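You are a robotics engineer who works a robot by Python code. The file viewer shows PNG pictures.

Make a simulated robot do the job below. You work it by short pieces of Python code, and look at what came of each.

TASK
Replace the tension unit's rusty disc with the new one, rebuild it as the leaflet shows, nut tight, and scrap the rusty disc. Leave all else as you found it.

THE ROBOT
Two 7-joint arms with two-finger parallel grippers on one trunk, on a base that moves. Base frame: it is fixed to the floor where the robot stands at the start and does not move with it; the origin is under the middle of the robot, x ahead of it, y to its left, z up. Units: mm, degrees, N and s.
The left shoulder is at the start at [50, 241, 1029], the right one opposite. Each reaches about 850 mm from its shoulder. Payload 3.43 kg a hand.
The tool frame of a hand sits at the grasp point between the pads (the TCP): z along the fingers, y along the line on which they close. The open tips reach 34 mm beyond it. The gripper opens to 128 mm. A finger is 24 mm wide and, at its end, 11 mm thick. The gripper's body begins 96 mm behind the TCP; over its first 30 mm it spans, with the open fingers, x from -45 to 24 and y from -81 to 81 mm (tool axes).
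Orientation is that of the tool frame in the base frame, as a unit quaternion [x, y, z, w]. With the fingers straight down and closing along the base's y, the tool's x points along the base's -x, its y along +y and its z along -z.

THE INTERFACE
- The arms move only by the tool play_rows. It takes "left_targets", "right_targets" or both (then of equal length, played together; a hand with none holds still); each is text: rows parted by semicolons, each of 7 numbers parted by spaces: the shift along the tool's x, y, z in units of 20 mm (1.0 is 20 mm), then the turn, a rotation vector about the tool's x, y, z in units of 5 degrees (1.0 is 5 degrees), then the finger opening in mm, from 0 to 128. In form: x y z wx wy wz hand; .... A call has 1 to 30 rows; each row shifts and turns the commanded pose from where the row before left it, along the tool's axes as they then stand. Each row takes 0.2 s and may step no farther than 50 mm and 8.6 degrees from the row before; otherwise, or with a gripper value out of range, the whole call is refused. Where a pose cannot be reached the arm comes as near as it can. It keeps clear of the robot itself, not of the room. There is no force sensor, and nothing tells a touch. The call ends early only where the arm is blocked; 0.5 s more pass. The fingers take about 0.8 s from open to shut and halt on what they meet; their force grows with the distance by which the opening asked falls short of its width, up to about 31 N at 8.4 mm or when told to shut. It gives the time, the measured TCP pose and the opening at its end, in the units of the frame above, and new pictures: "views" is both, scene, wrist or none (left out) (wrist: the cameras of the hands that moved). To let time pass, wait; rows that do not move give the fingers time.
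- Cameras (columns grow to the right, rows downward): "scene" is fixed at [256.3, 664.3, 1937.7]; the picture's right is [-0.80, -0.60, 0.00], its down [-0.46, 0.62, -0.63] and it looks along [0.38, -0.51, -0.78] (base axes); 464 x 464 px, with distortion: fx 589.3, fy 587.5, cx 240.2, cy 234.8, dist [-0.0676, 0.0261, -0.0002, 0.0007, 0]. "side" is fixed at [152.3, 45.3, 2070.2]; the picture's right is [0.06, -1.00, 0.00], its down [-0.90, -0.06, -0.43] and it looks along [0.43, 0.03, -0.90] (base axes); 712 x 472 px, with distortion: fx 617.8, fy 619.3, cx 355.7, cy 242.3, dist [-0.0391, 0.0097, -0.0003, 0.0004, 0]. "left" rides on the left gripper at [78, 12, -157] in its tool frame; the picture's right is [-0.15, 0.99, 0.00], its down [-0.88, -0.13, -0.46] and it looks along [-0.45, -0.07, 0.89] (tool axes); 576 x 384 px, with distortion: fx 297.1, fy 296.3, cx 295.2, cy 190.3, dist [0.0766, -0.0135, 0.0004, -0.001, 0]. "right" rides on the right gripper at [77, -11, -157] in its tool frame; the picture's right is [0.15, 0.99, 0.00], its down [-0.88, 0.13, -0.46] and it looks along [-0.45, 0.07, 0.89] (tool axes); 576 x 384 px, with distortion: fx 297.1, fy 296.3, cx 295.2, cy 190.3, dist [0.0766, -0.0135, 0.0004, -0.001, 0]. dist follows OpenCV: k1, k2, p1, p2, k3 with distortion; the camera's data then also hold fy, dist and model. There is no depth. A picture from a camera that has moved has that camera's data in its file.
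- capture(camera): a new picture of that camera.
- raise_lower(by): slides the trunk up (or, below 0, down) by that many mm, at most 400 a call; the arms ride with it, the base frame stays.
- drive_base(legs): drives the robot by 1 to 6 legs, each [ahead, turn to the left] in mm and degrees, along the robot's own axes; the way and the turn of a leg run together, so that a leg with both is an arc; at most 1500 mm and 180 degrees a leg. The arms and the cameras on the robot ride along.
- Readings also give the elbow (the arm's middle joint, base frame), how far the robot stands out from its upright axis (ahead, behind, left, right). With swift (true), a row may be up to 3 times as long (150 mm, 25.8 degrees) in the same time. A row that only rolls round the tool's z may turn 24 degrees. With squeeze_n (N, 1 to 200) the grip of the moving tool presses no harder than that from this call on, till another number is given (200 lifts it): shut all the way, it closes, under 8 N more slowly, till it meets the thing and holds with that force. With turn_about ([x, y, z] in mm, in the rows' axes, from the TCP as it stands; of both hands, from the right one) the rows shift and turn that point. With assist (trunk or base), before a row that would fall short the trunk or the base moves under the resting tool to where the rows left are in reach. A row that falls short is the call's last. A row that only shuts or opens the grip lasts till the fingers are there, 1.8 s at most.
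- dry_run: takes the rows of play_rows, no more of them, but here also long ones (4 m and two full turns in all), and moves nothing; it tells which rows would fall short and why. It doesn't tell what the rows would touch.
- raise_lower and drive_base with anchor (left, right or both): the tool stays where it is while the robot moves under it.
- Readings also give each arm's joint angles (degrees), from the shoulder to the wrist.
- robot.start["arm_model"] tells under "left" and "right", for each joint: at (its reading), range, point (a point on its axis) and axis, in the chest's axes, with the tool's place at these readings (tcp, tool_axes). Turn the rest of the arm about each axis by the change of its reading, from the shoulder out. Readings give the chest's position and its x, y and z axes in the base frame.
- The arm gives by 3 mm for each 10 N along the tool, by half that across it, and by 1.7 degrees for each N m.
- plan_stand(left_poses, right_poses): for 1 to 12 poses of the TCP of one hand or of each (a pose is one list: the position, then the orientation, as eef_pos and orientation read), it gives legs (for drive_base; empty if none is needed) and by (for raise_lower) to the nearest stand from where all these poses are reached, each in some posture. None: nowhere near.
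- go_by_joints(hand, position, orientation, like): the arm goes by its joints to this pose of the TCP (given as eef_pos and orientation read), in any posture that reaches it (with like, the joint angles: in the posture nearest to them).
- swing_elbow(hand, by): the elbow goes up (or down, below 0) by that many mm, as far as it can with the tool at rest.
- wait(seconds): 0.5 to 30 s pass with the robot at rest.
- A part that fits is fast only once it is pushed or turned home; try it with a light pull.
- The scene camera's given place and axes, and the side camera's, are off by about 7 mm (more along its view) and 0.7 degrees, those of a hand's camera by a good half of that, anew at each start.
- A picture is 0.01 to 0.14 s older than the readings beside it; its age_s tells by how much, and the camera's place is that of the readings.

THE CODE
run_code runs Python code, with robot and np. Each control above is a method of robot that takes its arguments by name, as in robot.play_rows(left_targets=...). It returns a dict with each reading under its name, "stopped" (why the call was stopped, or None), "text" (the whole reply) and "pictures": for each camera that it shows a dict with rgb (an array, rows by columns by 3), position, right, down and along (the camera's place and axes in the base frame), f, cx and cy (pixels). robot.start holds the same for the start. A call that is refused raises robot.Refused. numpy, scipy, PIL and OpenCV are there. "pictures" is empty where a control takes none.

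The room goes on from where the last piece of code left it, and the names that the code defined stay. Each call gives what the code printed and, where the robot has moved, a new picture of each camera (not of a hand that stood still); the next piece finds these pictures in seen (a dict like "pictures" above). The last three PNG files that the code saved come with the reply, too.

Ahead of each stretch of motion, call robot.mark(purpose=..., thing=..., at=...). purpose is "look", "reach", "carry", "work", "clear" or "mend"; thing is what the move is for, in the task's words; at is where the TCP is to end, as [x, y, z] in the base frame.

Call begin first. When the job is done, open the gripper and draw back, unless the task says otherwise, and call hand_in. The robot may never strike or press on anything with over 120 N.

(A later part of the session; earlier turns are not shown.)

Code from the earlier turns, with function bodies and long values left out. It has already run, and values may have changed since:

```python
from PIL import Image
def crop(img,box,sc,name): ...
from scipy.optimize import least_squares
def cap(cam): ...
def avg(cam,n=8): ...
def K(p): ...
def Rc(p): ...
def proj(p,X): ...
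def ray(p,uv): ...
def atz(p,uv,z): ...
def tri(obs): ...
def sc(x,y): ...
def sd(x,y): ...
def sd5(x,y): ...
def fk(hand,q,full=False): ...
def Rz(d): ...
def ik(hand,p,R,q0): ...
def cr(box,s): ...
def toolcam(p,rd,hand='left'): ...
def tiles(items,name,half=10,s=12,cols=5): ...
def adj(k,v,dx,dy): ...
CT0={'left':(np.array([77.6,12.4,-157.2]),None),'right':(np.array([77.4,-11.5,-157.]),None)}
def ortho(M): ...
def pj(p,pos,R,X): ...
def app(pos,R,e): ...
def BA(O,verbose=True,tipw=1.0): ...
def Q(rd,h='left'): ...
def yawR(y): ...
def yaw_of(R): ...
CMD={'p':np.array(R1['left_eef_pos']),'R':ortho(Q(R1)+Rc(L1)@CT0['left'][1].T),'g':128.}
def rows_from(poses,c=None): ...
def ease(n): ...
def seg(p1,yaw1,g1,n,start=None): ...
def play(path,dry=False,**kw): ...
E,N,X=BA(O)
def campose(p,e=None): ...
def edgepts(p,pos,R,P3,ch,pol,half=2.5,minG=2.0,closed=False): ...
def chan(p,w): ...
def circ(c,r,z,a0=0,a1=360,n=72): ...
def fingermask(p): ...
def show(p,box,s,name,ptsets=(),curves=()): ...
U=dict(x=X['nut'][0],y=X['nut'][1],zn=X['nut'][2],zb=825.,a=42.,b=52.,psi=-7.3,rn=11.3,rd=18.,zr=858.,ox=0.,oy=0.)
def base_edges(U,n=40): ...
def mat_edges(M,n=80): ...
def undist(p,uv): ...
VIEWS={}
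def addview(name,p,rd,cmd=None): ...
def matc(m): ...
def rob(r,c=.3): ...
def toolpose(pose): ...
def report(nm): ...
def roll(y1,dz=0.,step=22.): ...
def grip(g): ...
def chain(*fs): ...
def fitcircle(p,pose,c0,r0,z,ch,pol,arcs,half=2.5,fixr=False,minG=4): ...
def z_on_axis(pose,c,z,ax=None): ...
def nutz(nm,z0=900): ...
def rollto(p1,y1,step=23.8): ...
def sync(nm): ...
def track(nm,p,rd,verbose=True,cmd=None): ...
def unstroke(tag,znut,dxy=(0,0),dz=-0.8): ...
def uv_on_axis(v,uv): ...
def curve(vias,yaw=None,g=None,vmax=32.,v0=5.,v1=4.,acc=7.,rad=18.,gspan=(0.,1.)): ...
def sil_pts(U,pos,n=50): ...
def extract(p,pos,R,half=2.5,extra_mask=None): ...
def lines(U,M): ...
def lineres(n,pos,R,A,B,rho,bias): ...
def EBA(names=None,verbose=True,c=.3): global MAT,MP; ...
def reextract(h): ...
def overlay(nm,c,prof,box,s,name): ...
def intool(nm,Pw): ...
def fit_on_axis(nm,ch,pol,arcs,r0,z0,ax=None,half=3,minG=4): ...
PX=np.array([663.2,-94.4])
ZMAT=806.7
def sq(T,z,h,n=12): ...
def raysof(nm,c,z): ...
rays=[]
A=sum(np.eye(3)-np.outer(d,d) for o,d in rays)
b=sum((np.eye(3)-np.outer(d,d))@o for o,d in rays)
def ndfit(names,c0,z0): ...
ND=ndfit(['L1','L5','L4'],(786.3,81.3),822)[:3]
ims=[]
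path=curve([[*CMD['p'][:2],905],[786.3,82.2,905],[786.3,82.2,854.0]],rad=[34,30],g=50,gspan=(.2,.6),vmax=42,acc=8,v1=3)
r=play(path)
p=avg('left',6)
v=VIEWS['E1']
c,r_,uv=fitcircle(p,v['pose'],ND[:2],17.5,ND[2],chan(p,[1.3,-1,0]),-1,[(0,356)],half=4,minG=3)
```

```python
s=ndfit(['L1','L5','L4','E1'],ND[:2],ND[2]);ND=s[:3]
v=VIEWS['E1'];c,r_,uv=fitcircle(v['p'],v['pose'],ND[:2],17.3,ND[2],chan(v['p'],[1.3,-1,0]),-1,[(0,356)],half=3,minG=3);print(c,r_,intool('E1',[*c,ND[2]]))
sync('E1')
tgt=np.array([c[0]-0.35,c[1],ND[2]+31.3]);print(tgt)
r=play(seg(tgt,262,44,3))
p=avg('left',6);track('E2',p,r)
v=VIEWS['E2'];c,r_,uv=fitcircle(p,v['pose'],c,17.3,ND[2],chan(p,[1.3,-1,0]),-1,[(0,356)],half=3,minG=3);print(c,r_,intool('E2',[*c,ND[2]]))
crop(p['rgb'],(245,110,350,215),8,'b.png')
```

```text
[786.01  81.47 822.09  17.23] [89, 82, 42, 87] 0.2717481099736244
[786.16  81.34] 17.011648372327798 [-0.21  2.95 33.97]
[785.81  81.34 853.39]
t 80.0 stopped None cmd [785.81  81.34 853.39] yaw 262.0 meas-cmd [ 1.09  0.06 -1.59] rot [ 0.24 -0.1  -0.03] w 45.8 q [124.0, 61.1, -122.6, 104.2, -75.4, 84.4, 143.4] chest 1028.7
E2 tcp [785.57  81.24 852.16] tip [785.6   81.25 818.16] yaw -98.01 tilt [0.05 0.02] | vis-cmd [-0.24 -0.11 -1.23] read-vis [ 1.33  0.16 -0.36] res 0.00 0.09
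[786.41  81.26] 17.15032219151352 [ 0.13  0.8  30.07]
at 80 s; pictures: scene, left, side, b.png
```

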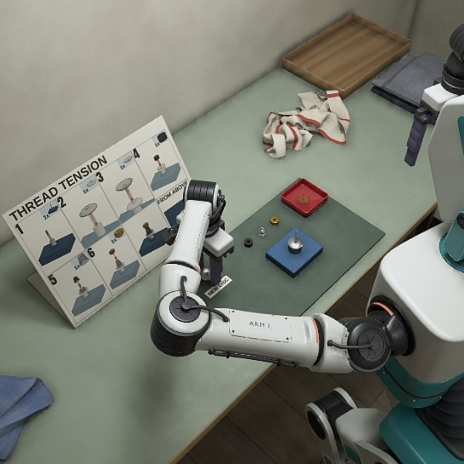

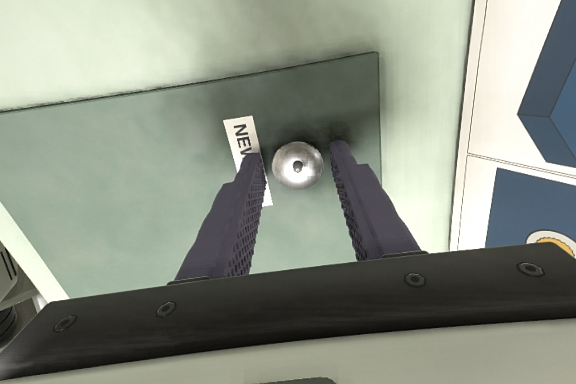

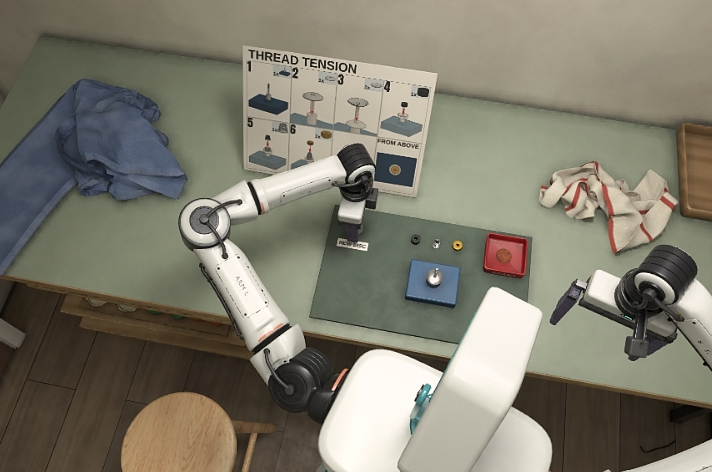

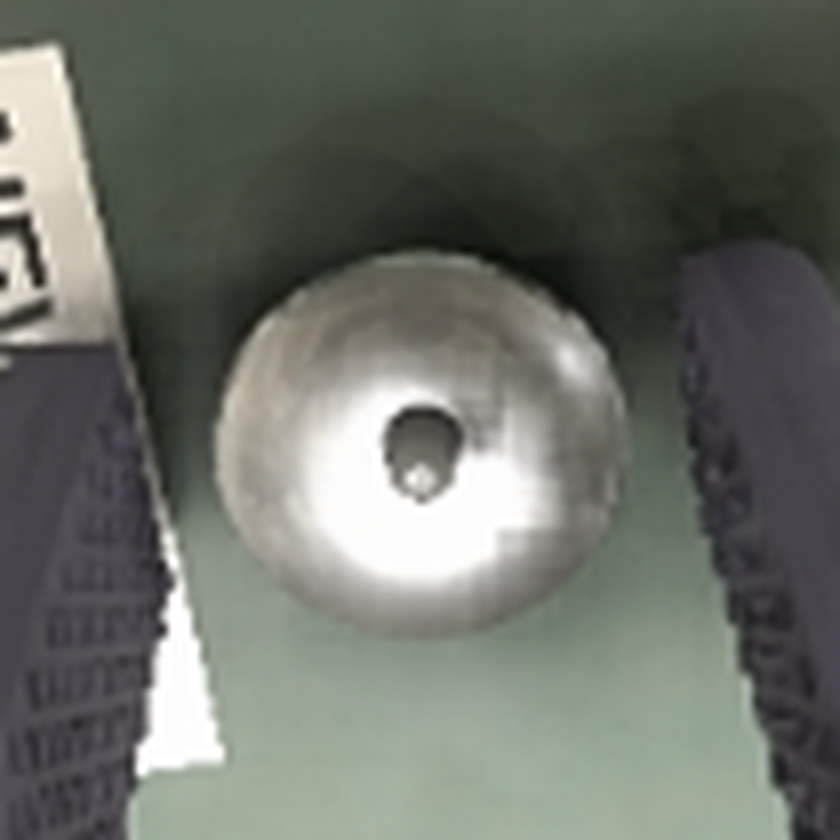

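```python
r=play(grip(0),squeeze_n=12)
p=avg('left',4);track('E3',p,r);crop(p['rgb'],(245,110,350,215),8,'a.png')
if 32<r['left_width']<37:
    sync('E2')
    robot.mark(purpose="carry",thing="new disc",at=[*PX,892])
    path=chain(lambda:curve([[*CMD['p'][:2],866]],vmax=8,v0=3,v1=8,acc=4),lambda:curve([[*CMD['p'][:2],950],[*PX,950],[*PX,938]],rad=[60,10],v0=10,v1=3,yaw=256))
    r=play(path)
    p=avg('left',8);track('E4',p,r)
    crop(p['rgb'],(245,100,350,205),9,'b.png')
    rr=avg('right',4);crop(rr['rgb'],(462,140,552,225),9,'c.png')
```

```text
t 81.3 stopped None cmd [785.81  81.34 853.39] yaw 262.0 meas-cmd [ 1.09  0.06 -1.69] rot [ 0.24 -0.1  -0.03] w 34.7 q [124.0, 61.1, -122.6, 104.2, -75.4, 84.4, 143.4] chest 1028.7
E3 tcp [785.64  81.07 852.14] tip [785.68  81.07 818.14] yaw -98.02 tilt [ 0.06 -0.  ] | vis-cmd [-0.17 -0.28 -1.26] read-vis [ 1.26  0.33 -0.44] res 0.00 0.08
t 84.8 stopped None cmd [663.2 -94.4 938. ] yaw 256.0 meas-cmd [1.8 0.5 0.2] rot [-0.09 -0.07  0.35] w 34.7 q [129.1, 33.2, -110.2, 107.1, -58.6, 84.1, 166.3] chest 1028.1
E4 tcp [665.23 -94.08 937.82] tip [665.32 -94.21 903.82] yaw -103.68 tilt [ 0.15 -0.22] | vis-cmd [ 2.03  0.32 -0.18] read-vis [-0.23  0.18  0.38] res 0.05 0.07
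at 85 s; pictures: scene, left, side, a.png, b.png, c.png
```

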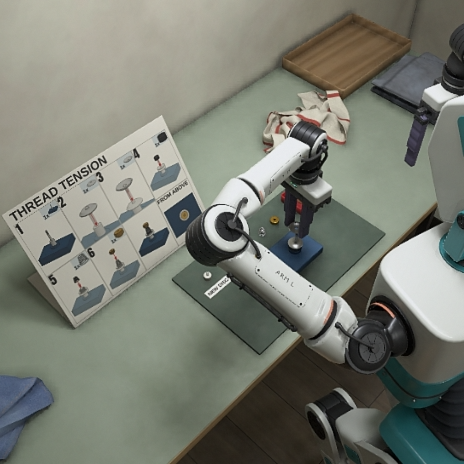

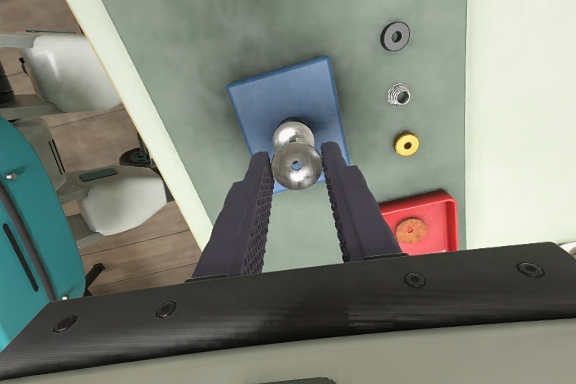

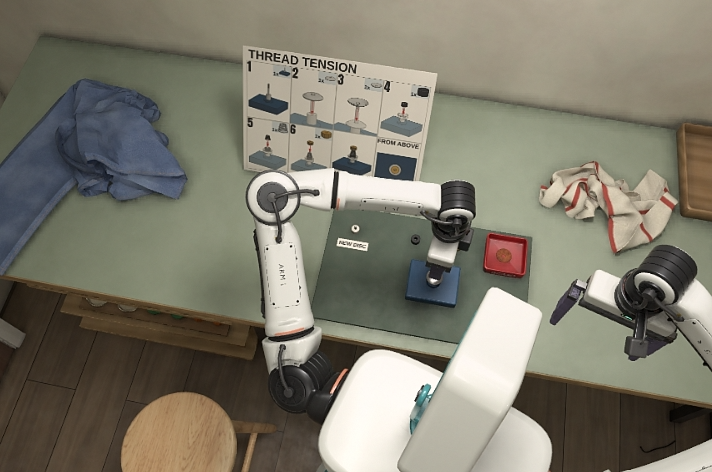

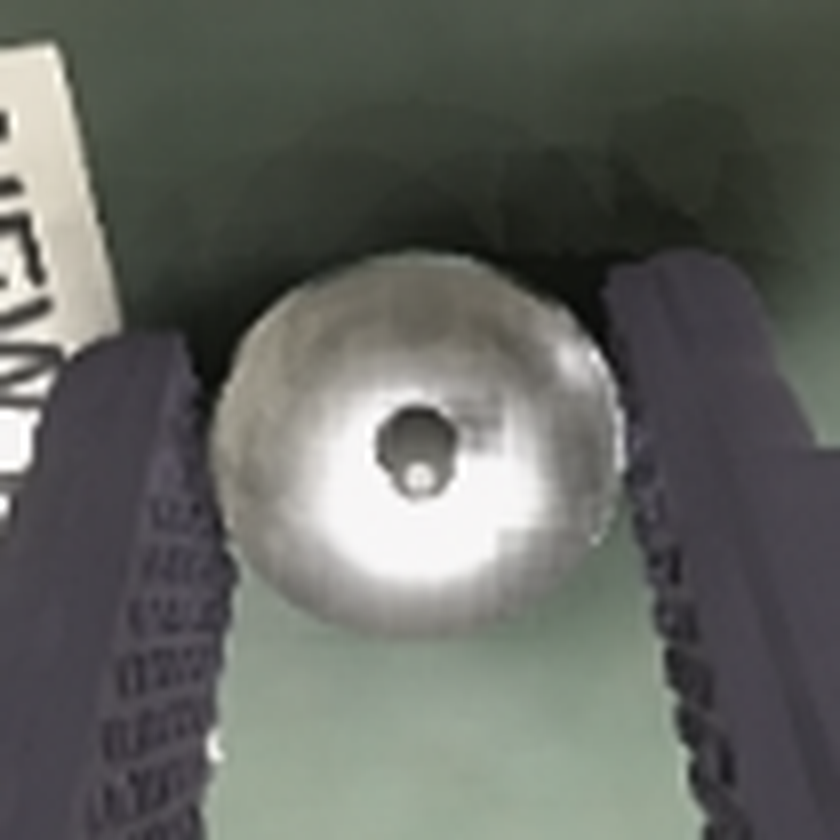

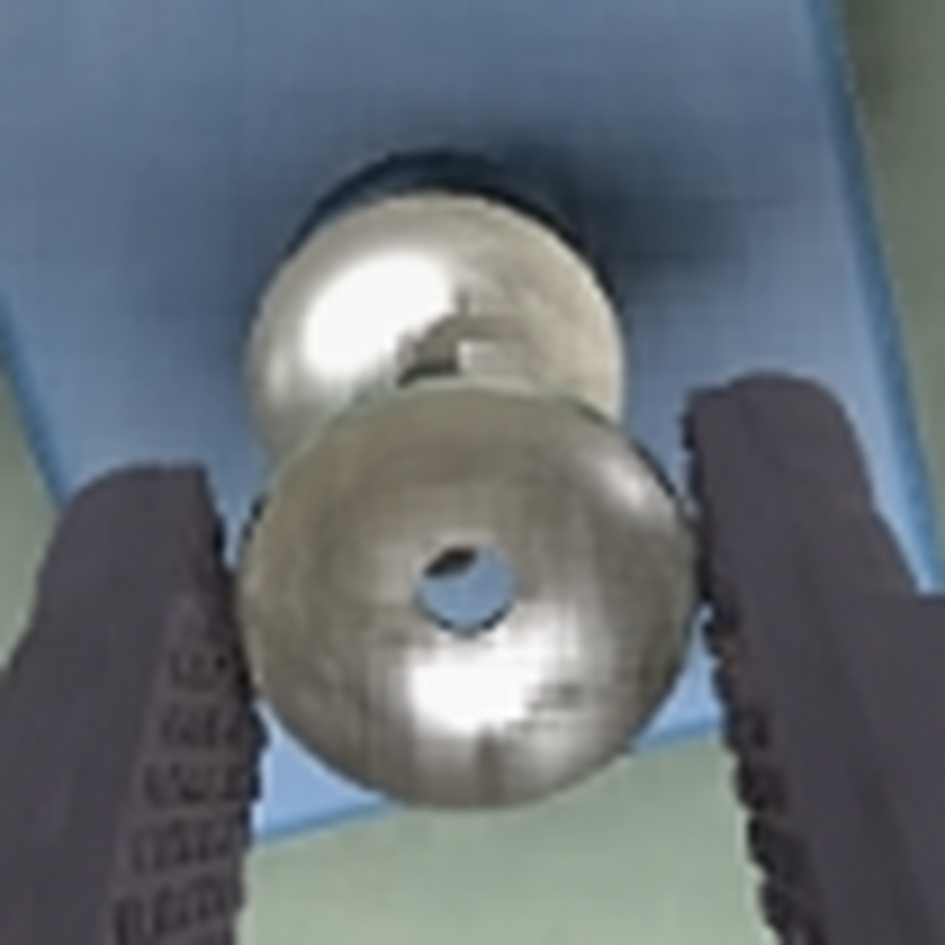

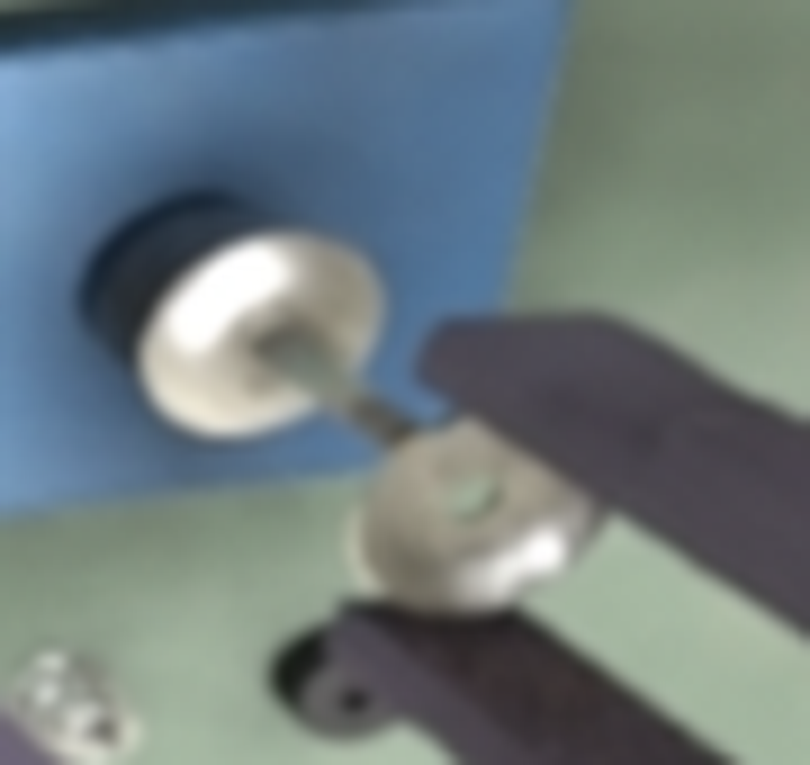

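```python
def held(nm,uv,zt):
    cp,cR=app(*CT0['left'],E['left']);d=cR@undist(VIEWS[nm]['p'],[uv])[0];return cp+d*(zt-cp[2])/d[2]
def heldcirc(nm,zt,r0,ch,pol,arcs,**k):
    v=VIEWS[nm];tp,Rt=toolpose(v['pose']);Pw=tp+Rt@np.array([0,.3,zt]);c,r_,uv=fitcircle(v['p'],v['pose'],Pw[:2],r0,Pw[2],ch,pol,arcs,**k);return intool(nm,[*c,Pw[2]]),r_,len(uv)
print('rusty hole',heldcirc('D3',35.0,3.5,chan(VIEWS['D3']['p'],[0,0,1]),-1,[(0,356)],half=2),'post in tool at D2',intool('D2',[U['x'],U['y'],858.3]))
print('new hole',heldcirc('E4',33.5,3.5,chan(VIEWS['E4']['p'],[-1,0,1]),-1,[(-120,110)],half=2),held('E4',(296.4,164.9),33.5))
H=held('E4',(296.4,164.9),33.5)
def align(nm,H,z):
    tp,Rt=toolpose(VIEWS[nm]['pose']);hw=tp+Rt@H;err=np.array([U['x'],U['y']])-hw[:2];print('hole at',hw,'to go',err);return np.r_[tp[:2]+err,z]
sync('E4');tgt=align('E4',H,933.5)
r=play(seg(tgt,256,0,3))
p=avg('left',6);track('E5',p,r);align('E5',H,0)
crop(p['rgb'],(265,130,330,195),12,'b.png')
```

```text
rusty hole (array([ 0.25,  0.32, 35.  ]), np.float64(3.398822164053882), 89) post in tool at D2 [ 0.42  0.51 35.  ]
new hole (array([-0.35,  0.17, 33.5 ]), np.float64(3.4812805084021297), 55) [-0.62  0.23 33.5 ]
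hole at [665.39 -94.86 904.33] to go [-2.07  0.48]
t 85.6 stopped None cmd [663.16 -93.6  933.5 ] yaw 256.0 meas-cmd [ 0.44 -0.8   0.5 ] rot [-0.02 -0.16  0.35] w 34.7 q [128.9, 33.3, -110.4, 107.8, -59.0, 83.5, 166.8] chest 1028.1
E5 tcp [663.55 -94.13 934.22] tip [663.67 -94.19 900.22] yaw -103.73 tilt [ 0.2  -0.11] | vis-cmd [ 0.39 -0.52  0.72] read-vis [ 0.05 -0.27 -0.22] res 0.04 0.09
hole at [663.74 -94.84 900.72] to go [-0.42  0.46]
at 86 s; pictures: scene, left, side, b.png
```

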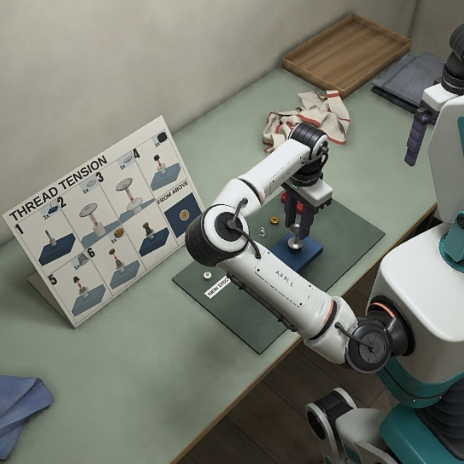

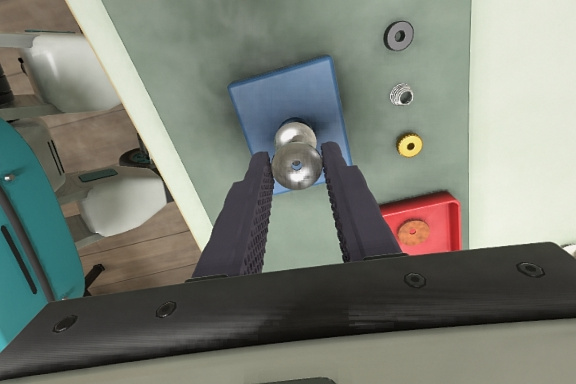

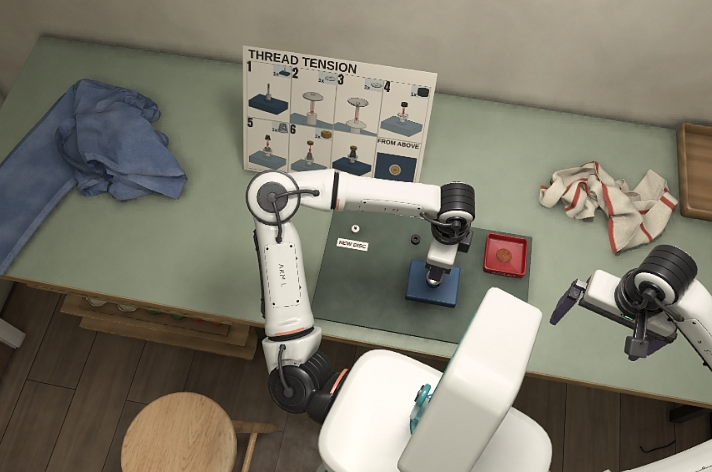

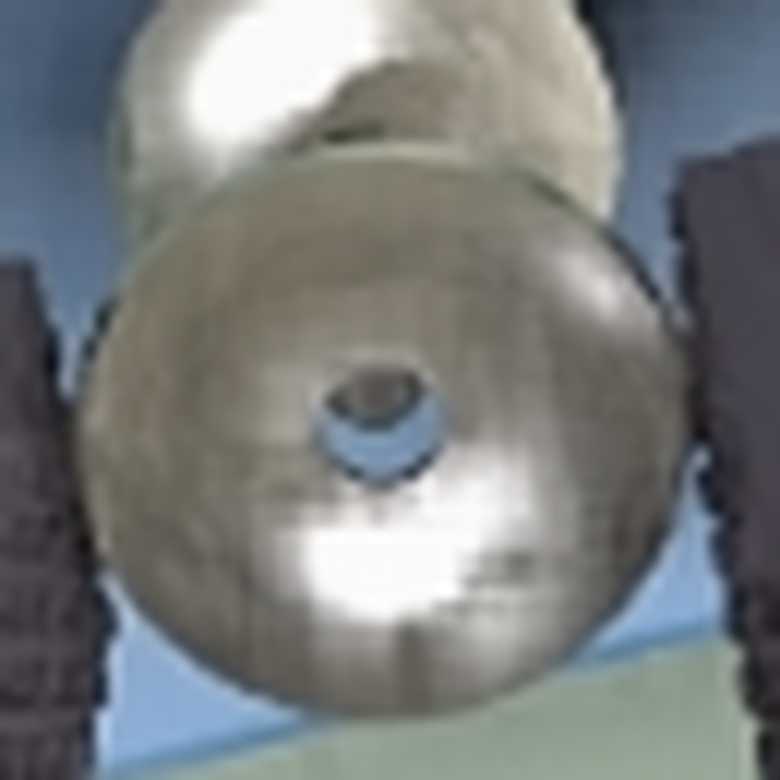

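```python
H=np.array([-0.48,0.2,33.5])
sync('E5');tgt=align('E5',H,925)
r=play(seg(tgt,256,0,4))
p=avg('left',6);track('E6',p,r);align('E6',H,0)
crop(p['rgb'],(265,130,330,195),12,'b.png')
```

```text
hole at [663.75 -94.71 900.72] to go [-0.42  0.32]
t 86.8 stopped None cmd [663.13 -93.8  925.  ] yaw 256.0 meas-cmd [-0.03 -0.4  -0.2 ] rot [-0.18 -0.14  0.35] w 34.7 q [128.2, 33.4, -110.9, 108.7, -59.9, 82.4, 167.3] chest 1028.1
E6 tcp [662.95 -93.74 925.18] tip [663.05 -93.85 891.18] yaw -103.68 tilt [ 0.17 -0.19] | vis-cmd [-0.18  0.06  0.18] read-vis [ 0.15 -0.46 -0.38] res 0.04 0.08
hole at [663.13 -94.36 891.68] to go [ 0.19 -0.02]
at 87 s; pictures: scene, left, side, b.png
```

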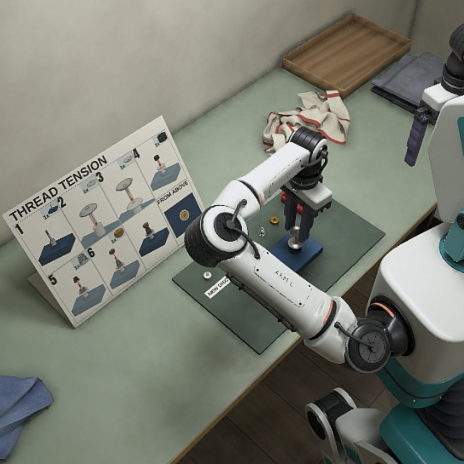

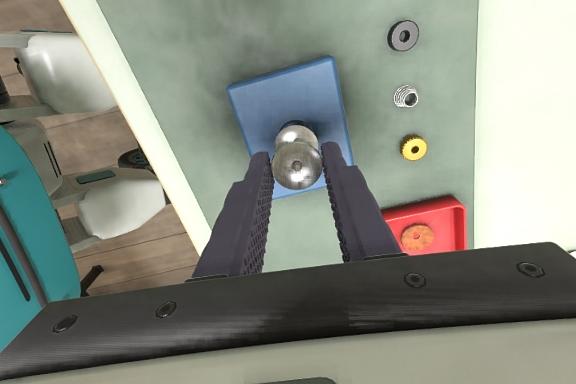

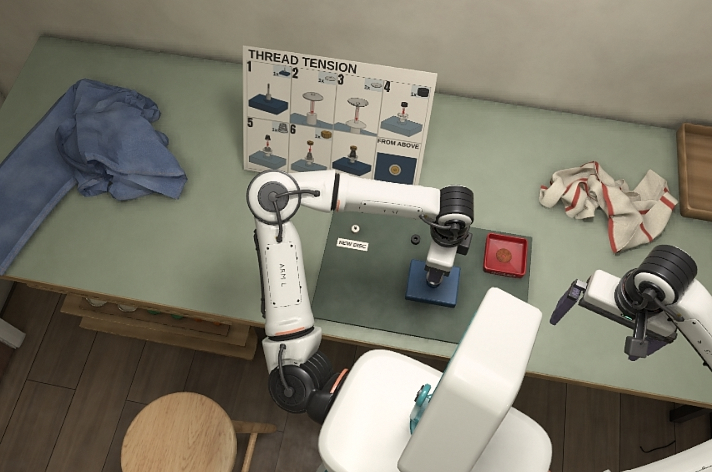

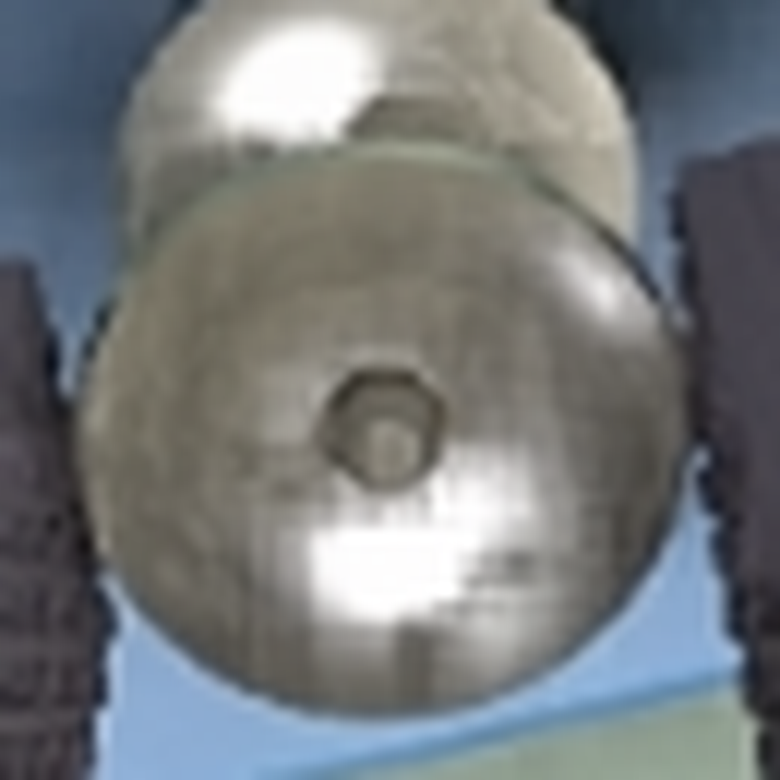

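```python
sync('E6');tgt=align('E6',H,892.0)
r=play(curve([tgt],vmax=9,v0=3,v1=2,acc=2.5))
p=avg('left',6);track('E7',p,r);align('E7',H,0)
crop(p['rgb'],(255,120,340,205),10,'b.png')
```

```text
hole at [663.13 -94.36 891.68] to go [ 0.19 -0.02]
t 88.5 stopped None cmd [663.14 -93.76 892.  ] yaw 256.0 meas-cmd [ 0.16  0.86 -0.7 ] rot [-0.02 -0.16  0.35] w 34.7 q [125.3, 33.6, -113.0, 111.2, -63.6, 78.6, 169.0] chest 1028.1
E7 tcp [662.68 -93.39 891.76] tip [662.81 -93.48 857.76] yaw -103.74 tilt [ 0.22 -0.14] | vis-cmd [-0.46  0.36 -0.24] read-vis [ 0.62  0.49 -0.46] res 0.04 0.07
hole at [662.89 -93.99 858.26] to go [ 0.43 -0.39]
at 89 s; pictures: scene, left, side, b.png
```

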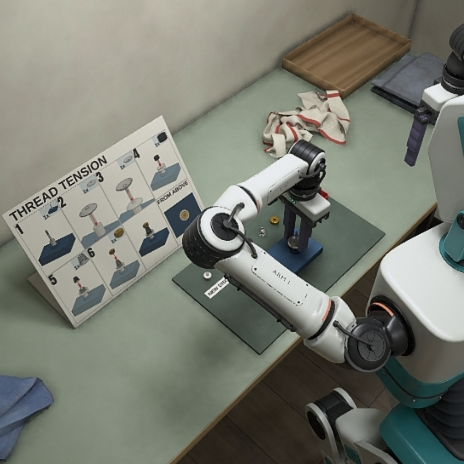

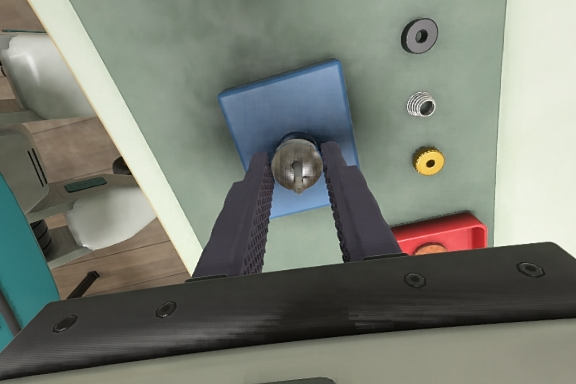

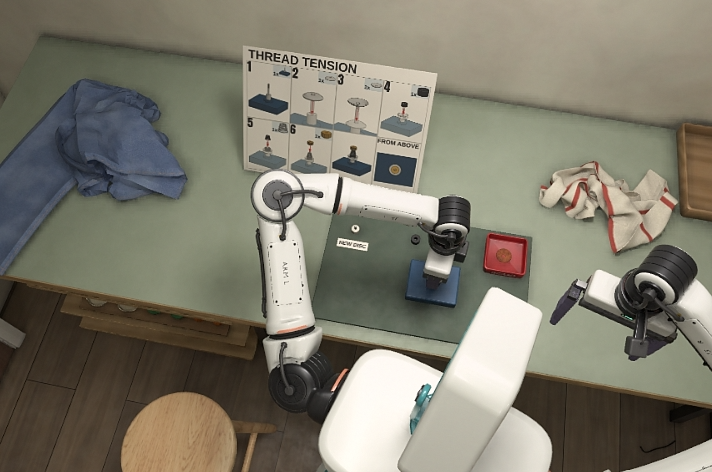

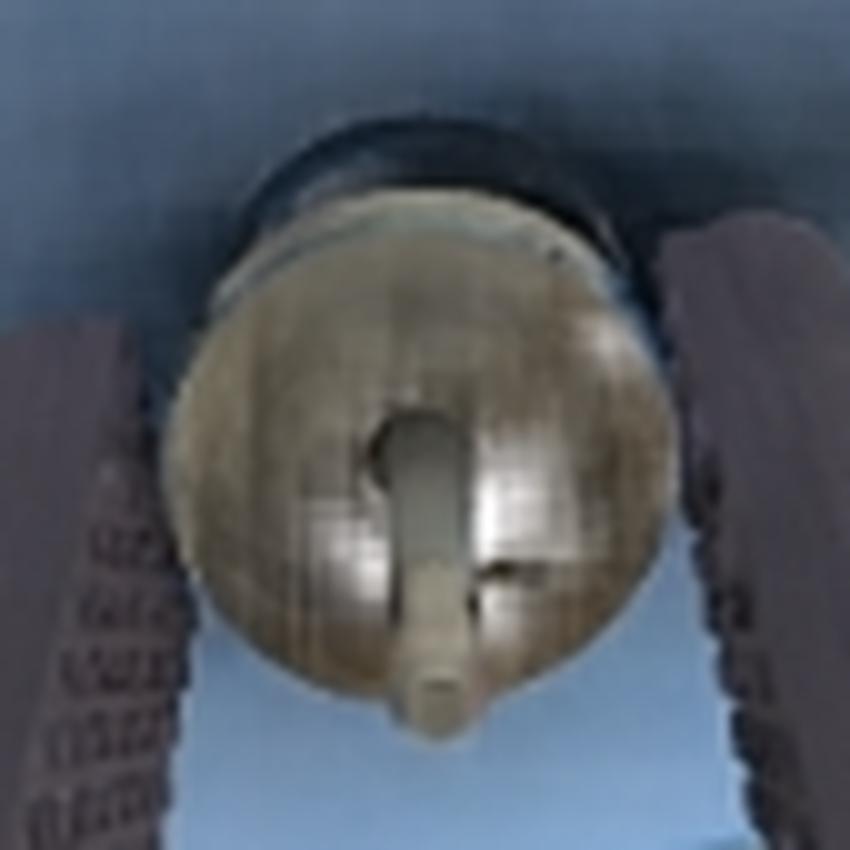

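```python
robot.mark(purpose="clear",thing="new disc",at=[*PX,945])
r=play(grip(45))
p=avg('left',6);track('E8',p,r);crop(p['rgb'],(255,120,340,205),9,'a.png')
def dark(p): return chan(p,[.33,.34,.33])
v=VIEWS['Q5'];c,r_,uv=fitcircle(v['p'],v['pose'],(769.6,-56),10.5,817.4,dark(v['p']),1,[(-70,70)],fixr=True,minG=3);print('spacer',c,len(uv))
v=VIEWS['E8'];c2,r_,uv=fitcircle(v['p'],v['pose'],(769.6,-56),10.5,817.4,dark(v['p']),1,[(-70,70)],fixr=True,minG=3);print('spacer',c2,len(uv))
SPC=c
sync('E8')
robot.mark(purpose="reach",thing="spacer",at=[*SPC.round(1),847.3])
r=play(curve([[*CMD['p'][:2],948],[SPC[0]-.3,SPC[1],948],[SPC[0]-.3,SPC[1],847.5]],rad=[12,45],g=34,gspan=(.35,.7),v1=3,yaw=255))
p=avg('left',6);track('F1',p,r);crop(p['rgb'],(255,120,340,205),9,'b.png')
v=VIEWS['F1'];c,r_,uv=fitcircle(v['p'],v['pose'],SPC,10.5,817.4,dark(v['p']),1,[(-70,70)],fixr=True,minG=3,half=3.5);print('spacer',c,len(uv),intool('F1',[*c,817.4]))
```

```text
t 89.3 stopped None cmd [663.14 -93.76 892.  ] yaw 256.0 meas-cmd [-0.94  1.16 -1.6 ] rot [-0.02 -0.16  0.35] w 44.7 q [125.4, 33.7, -113.0, 111.5, -63.6, 78.5, 169.1] chest 1028.1
E8 tcp [661.71 -92.1  891.23] tip [661.82 -92.17 857.23] yaw -103.76 tilt [ 0.18 -0.11] | vis-cmd [-1.43  1.65 -0.77] read-vis [ 0.49 -0.5  -0.83] res 0.05 0.09
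spacer [769.72 -55.48] 35
spacer [769.78 -55.64] 35
t 92.5 stopped None cmd [769.42 -55.48 847.5 ] yaw 255.0 meas-cmd [ 1.28 -2.12  0.  ] rot [0.2  0.3  0.21] w 35.4 q [117.3, 38.2, -117.9, 96.0, -69.4, 78.5, 149.1] chest 1028.2
F1 tcp [770.02 -56.98 848.  ] tip [769.87 -56.96 814.  ] yaw -104.74 tilt [-0.24  0.03] | vis-cmd [ 0.6 -1.5  0.5] read-vis [ 0.68 -0.62 -0.5 ] res 0.05 0.19
spacer [769.7  -55.58] 35 [ 1.29 -0.54 30.6 ]
at 93 s; pictures: scene, left, side, a.png, b.png
```

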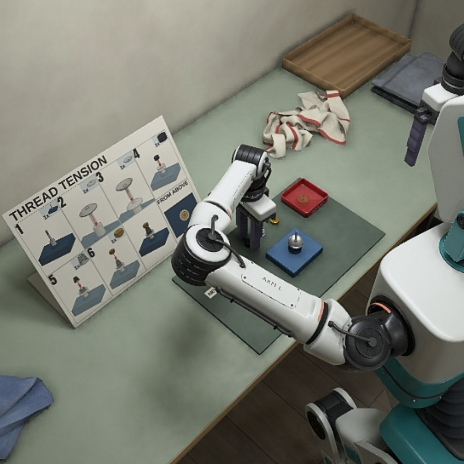

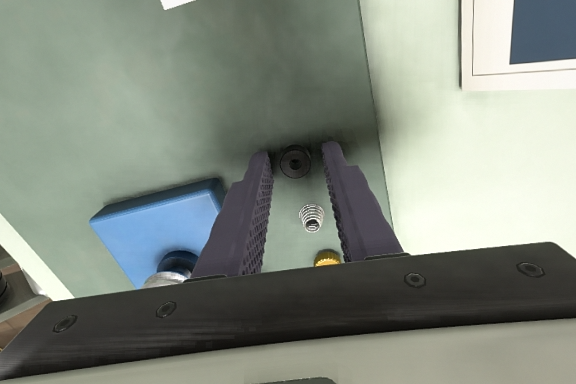

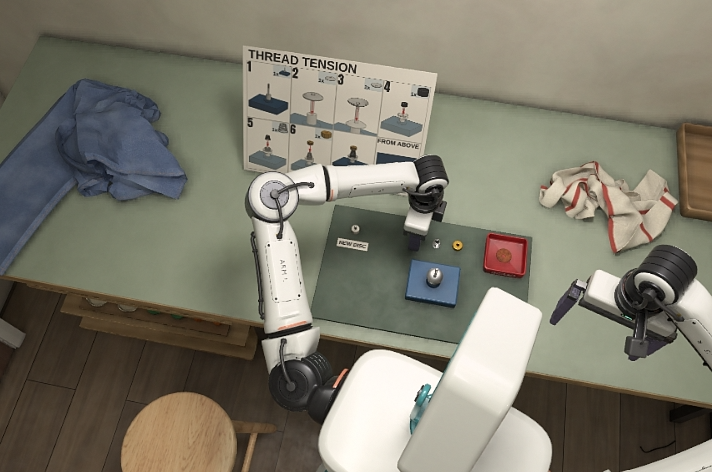

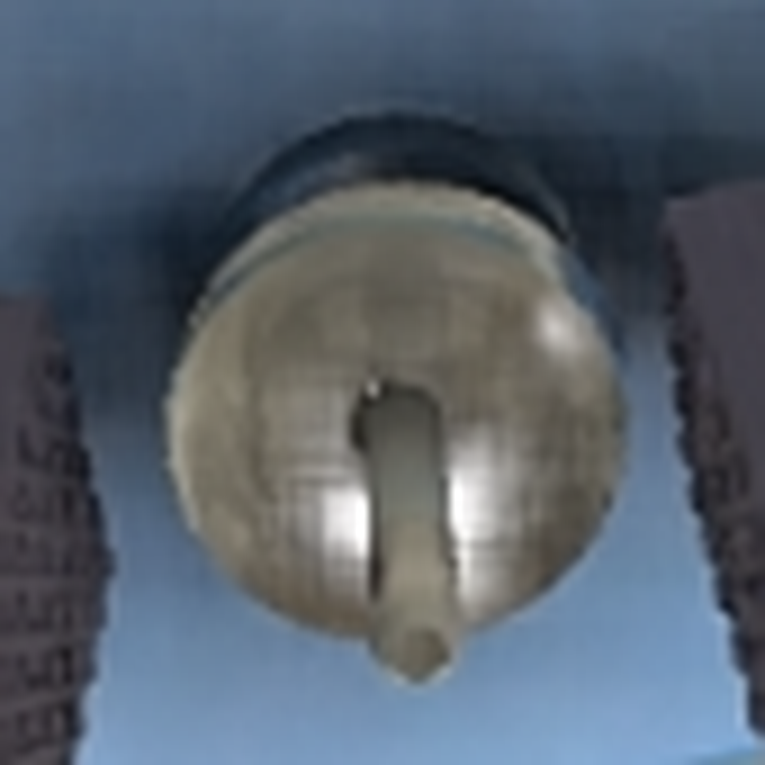

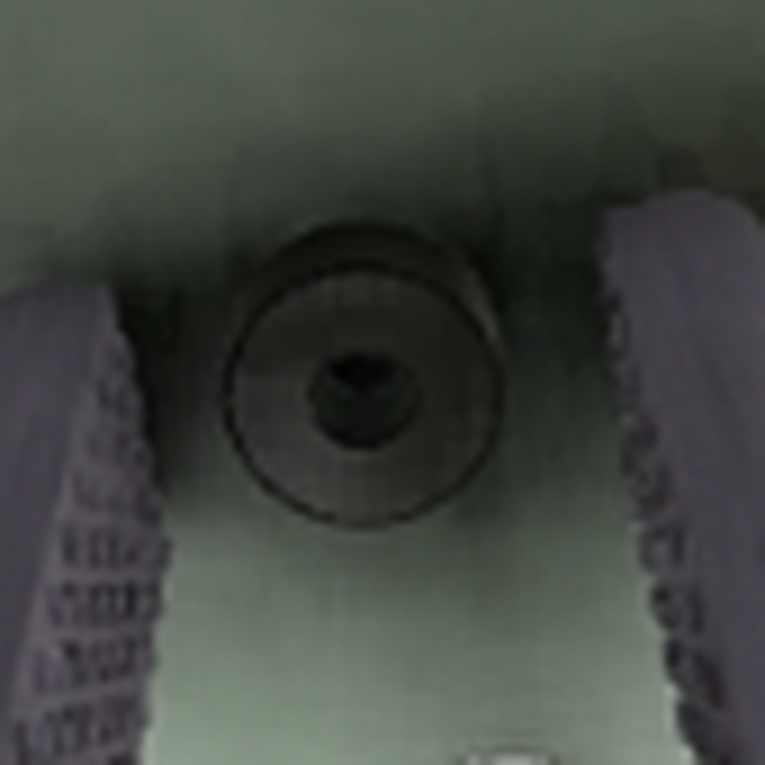

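```python
r=play(grip(0),squeeze_n=12)
p=avg('left',4);track('F2',p,r)
def spacerH(nm,zt):
    h,r_,n=heldcirc(nm,zt,10.5,dark(VIEWS[nm]['p']),1,[(-60,60)],fixr=True,minG=3,half=3.5);return h
ZT=toolpose(VIEWS['F2']['pose'])[0][2]-817.4
H=spacerH('F2',ZT);print('H',H)
if 18.5<r['left_width']<22.5:
    sync('F2');xy=np.array([U['x'],U['y']])-(yawR(253)@H)[:2]
    robot.mark(purpose="carry",thing="spacer",at=[*xy.round(1),round(870.7+ZT,1)])
    r=play(curve([[*CMD['p'][:2],953],[*xy,953],[*xy,896.5+4+10.7+ZT]],rad=[60,9],v1=3,yaw=253))
    p=avg('left',6);track('F3',p,r);H=spacerH('F3',ZT);print('H',H);align('F3',H,0)
    crop(p['rgb'],(265,120,330,190),12,'b.png')
```

```text
t 94.3 stopped None cmd [769.42 -55.48 847.5 ] yaw 255.0 meas-cmd [ 1.28 -2.02 -0.1 ] rot [ 0.2   0.3  -0.11] w 20.1 q [117.3, 38.2, -117.9, 96.0, -69.4, 78.6, 149.0] chest 1028.2
F2 tcp [770.02 -56.87 848.06] tip [769.88 -56.86 814.06] yaw -105.02 tilt [-0.22  0.02] | vis-cmd [ 0.6  -1.39  0.56] read-vis [ 0.68 -0.63 -0.66] res 0.04 0.06
H [ 0.94  0.24 30.66]
t 96.6 stopped None cmd [662.82 -95.21 941.86] yaw 253.0 meas-cmd [-1.22 -0.29  0.04] rot [0.02 0.16 0.33] w 20.1 q [129.4, 32.9, -109.8, 106.9, -57.8, 84.5, 163.4] chest 1027.8
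F3 tcp [661.8  -95.19 942.22] tip [661.7  -95.25 908.22] yaw -106.79 tilt [-0.18 -0.11] | vis-cmd [-1.01  0.03  0.36] read-vis [-0.2  -0.31 -0.32] res 0.03 0.06
H [ 1.08  0.36 30.66]
hole at [662.37 -94.31 911.56] to go [ 0.96 -0.07]
at 97 s; pictures: scene, left, side, b.png
```

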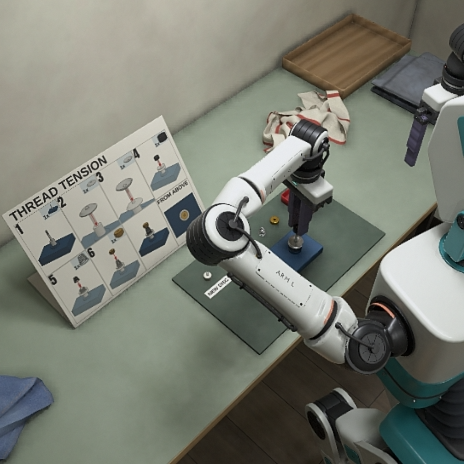

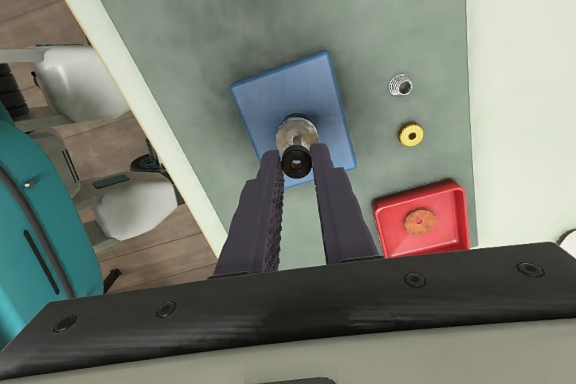

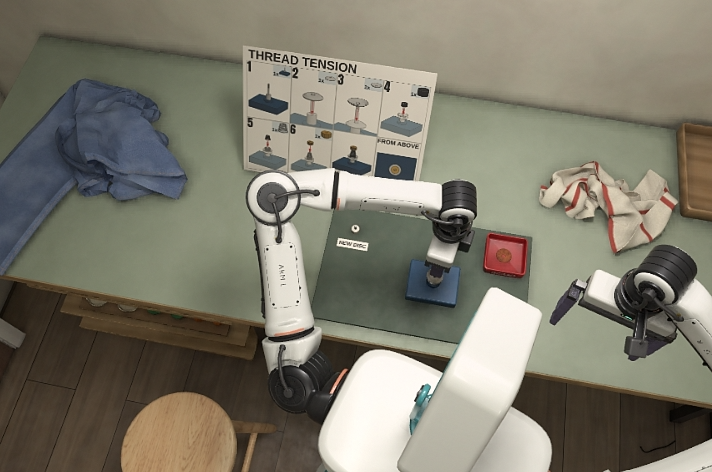

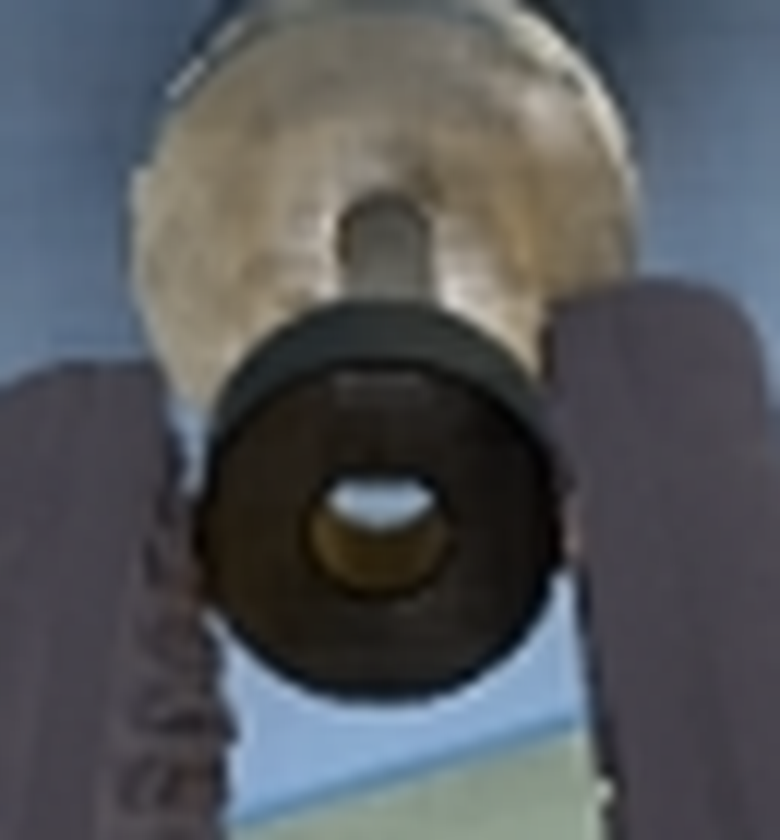

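```python
sync('F3');tgt=align('F3',H,931.5)
r=play(seg(tgt,253,0,4))
p=avg('left',6);track('F4',p,r);H2=spacerH('F4',ZT);print('H',H2);align('F4',H2,0)
crop(p['rgb'],(265,125,330,195),11,'a.png')
tp=toolpose(VIEWS['F4']['pose'])[0]
if tp[2]<933.5 and np.abs(H2-H).max()<.5:
    sync('F4');tgt=align('F4',H2,870.7+ZT)
    r=play(curve([tgt],vmax=9,v0=4,v1=2,acc=2.5))
    p=avg('left',6);track('F5',p,r);H3=spacerH('F5',ZT);print('H',H3);align('F5',H3,0)
    crop(p['rgb'],(255,120,340,205),9,'b.png')
```

```text
hole at [662.37 -94.31 911.56] to go [ 0.96 -0.07]
t 97.6 stopped None cmd [662.76 -95.25 931.5 ] yaw 253.0 meas-cmd [ 1.64 -0.05  0.1 ] rot [0.02 0.16 0.33] w 20.1 q [128.6, 33.1, -110.4, 107.4, -58.8, 83.5, 163.6] chest 1027.8
F4 tcp [663.46 -95.11 932.66] tip [663.37 -95.16 898.66] yaw -106.76 tilt [-0.16 -0.09] | vis-cmd [0.7  0.15 1.16] read-vis [ 0.94 -0.19 -1.06] res 0.04 0.08
H [ 1.08  0.36 30.66]
hole at [664.03 -94.22 902.  ] to go [-0.71 -0.16]
hole at [664.03 -94.22 902.  ] to go [-0.71 -0.16]
t 99.1 stopped None cmd [662.75 -95.27 901.36] yaw 253.0 meas-cmd [ 1.65 -0.43 -0.06] rot [0.09 0.07 0.33] w 20.1 q [125.8, 33.2, -112.3, 109.9, -62.3, 79.8, 165.1] chest 1027.9
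F5 tcp [663.37 -95.18 900.47] tip [663.25 -95.24 866.47] yaw -106.78 tilt [-0.2  -0.09] | vis-cmd [ 0.61  0.09 -0.89] read-vis [ 1.03 -0.52  0.83] res 0.04 0.07
H [ 1.07  0.34 30.66]
hole at [663.89 -94.3  869.8 ] to go [-0.56 -0.08]
at 99 s; pictures: scene, left, side, a.png, b.png
```

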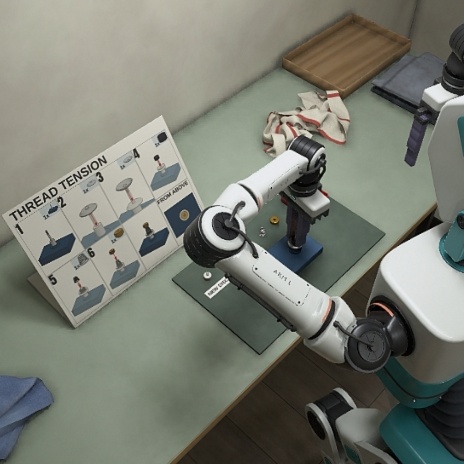

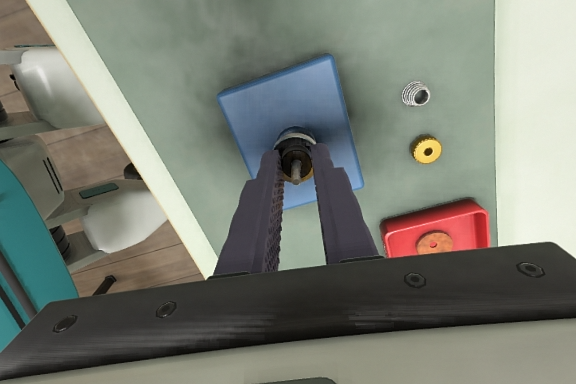

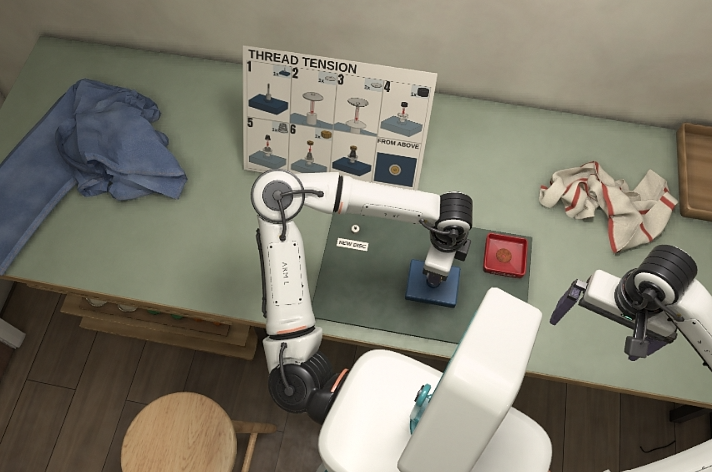

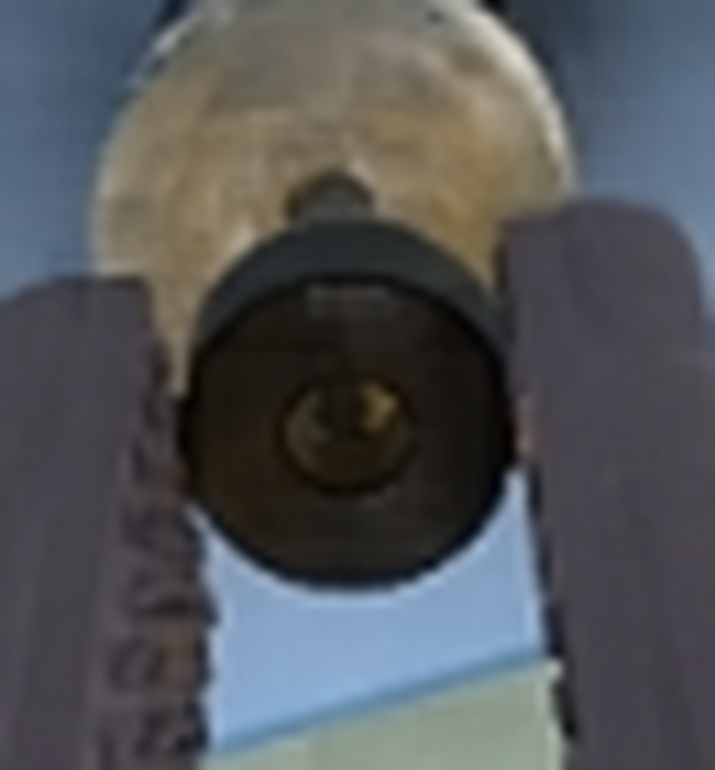

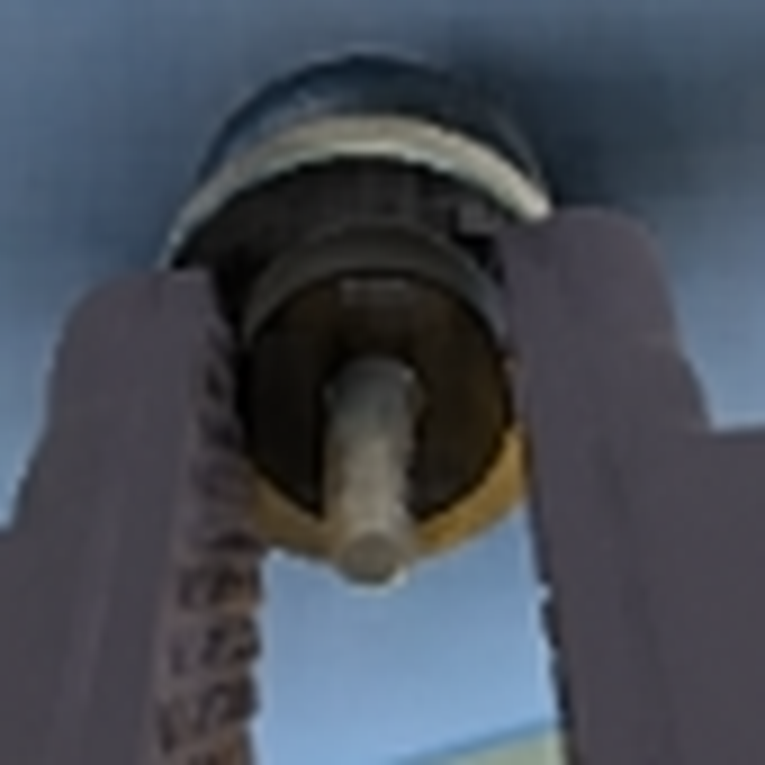

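```python
robot.mark(purpose="clear",thing="spacer",at=[*PX,947])
r=play(grip(31))
p=avg('left',6);track('F6',p,r);crop(p['rgb'],(255,120,340,205),9,'a.png')
# spring axis: it stood on the post's axis in the grip of picture P2, and was set down in P4
Hs=intool('P2',[U['x'],U['y'],871.]);Hs[1]=0.3;tp,Rt=toolpose(VIEWS['P4']['pose']);SPRXY=(tp+Rt@Hs)[:2];print(Hs,SPRXY)
sync('F6')
robot.mark(purpose="reach",thing="spring",at=[*SPRXY.round(1),844.9])
r=play(curve([[*CMD['p'][:2],947],[SPRXY[0]-.3,SPRXY[1],947],[SPRXY[0]-.3,SPRXY[1],845.3]],rad=[12,45],g=32,v1=3))
p=avg('left',6);track('G1',p,r)
print(intool('G1',[*SPRXY,ZMAT]))
overlay('G1',SPRXY,[(10,ZMAT+.7,'yellow'),(6.3,ZMAT+16.3,'cyan')],(265,130,330,195),12,'b.png')
crop(p['rgb'],(55,170,180,295),8,'c.png')
```

```text
t 99.9 stopped None cmd [662.75 -95.27 901.36] yaw 253.0 meas-cmd [-0.05 -0.23 -2.26] rot [0.09 0.07 0.33] w 31.3 q [125.7, 33.2, -112.4, 110.0, -62.4, 79.7, 165.2] chest 1027.8
F6 tcp [663.49 -95.02 899.07] tip [663.37 -95.05 865.07] yaw -106.75 tilt [-0.19 -0.05] | vis-cmd [ 0.73  0.25 -2.29] read-vis [-0.79 -0.48  0.03] res 0.04 0.08
[ 0.23  0.3  37.86] [ 763.25 -103.39]
t 102.5 stopped None cmd [ 762.95 -103.39  845.3 ] yaw 253.0 meas-cmd [ 0.05 -0.41 -1.2 ] rot [0.09 0.07 0.33] w 31.3 q [115.4, 30.7, -116.4, 91.4, -68.1, 77.6, 150.1] chest 1027.6
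G1 tcp [ 763.03 -103.11  846.01] tip [ 762.98 -103.18  812.01] yaw -106.80 tilt [-0.08 -0.11] | vis-cmd [0.09 0.28 0.71] read-vis [-0.03 -0.69 -1.91] res 0.06 0.08
[-0.12  0.32 39.31]
at 103 s; pictures: scene, left, side, a.png, b.png, c.png
```

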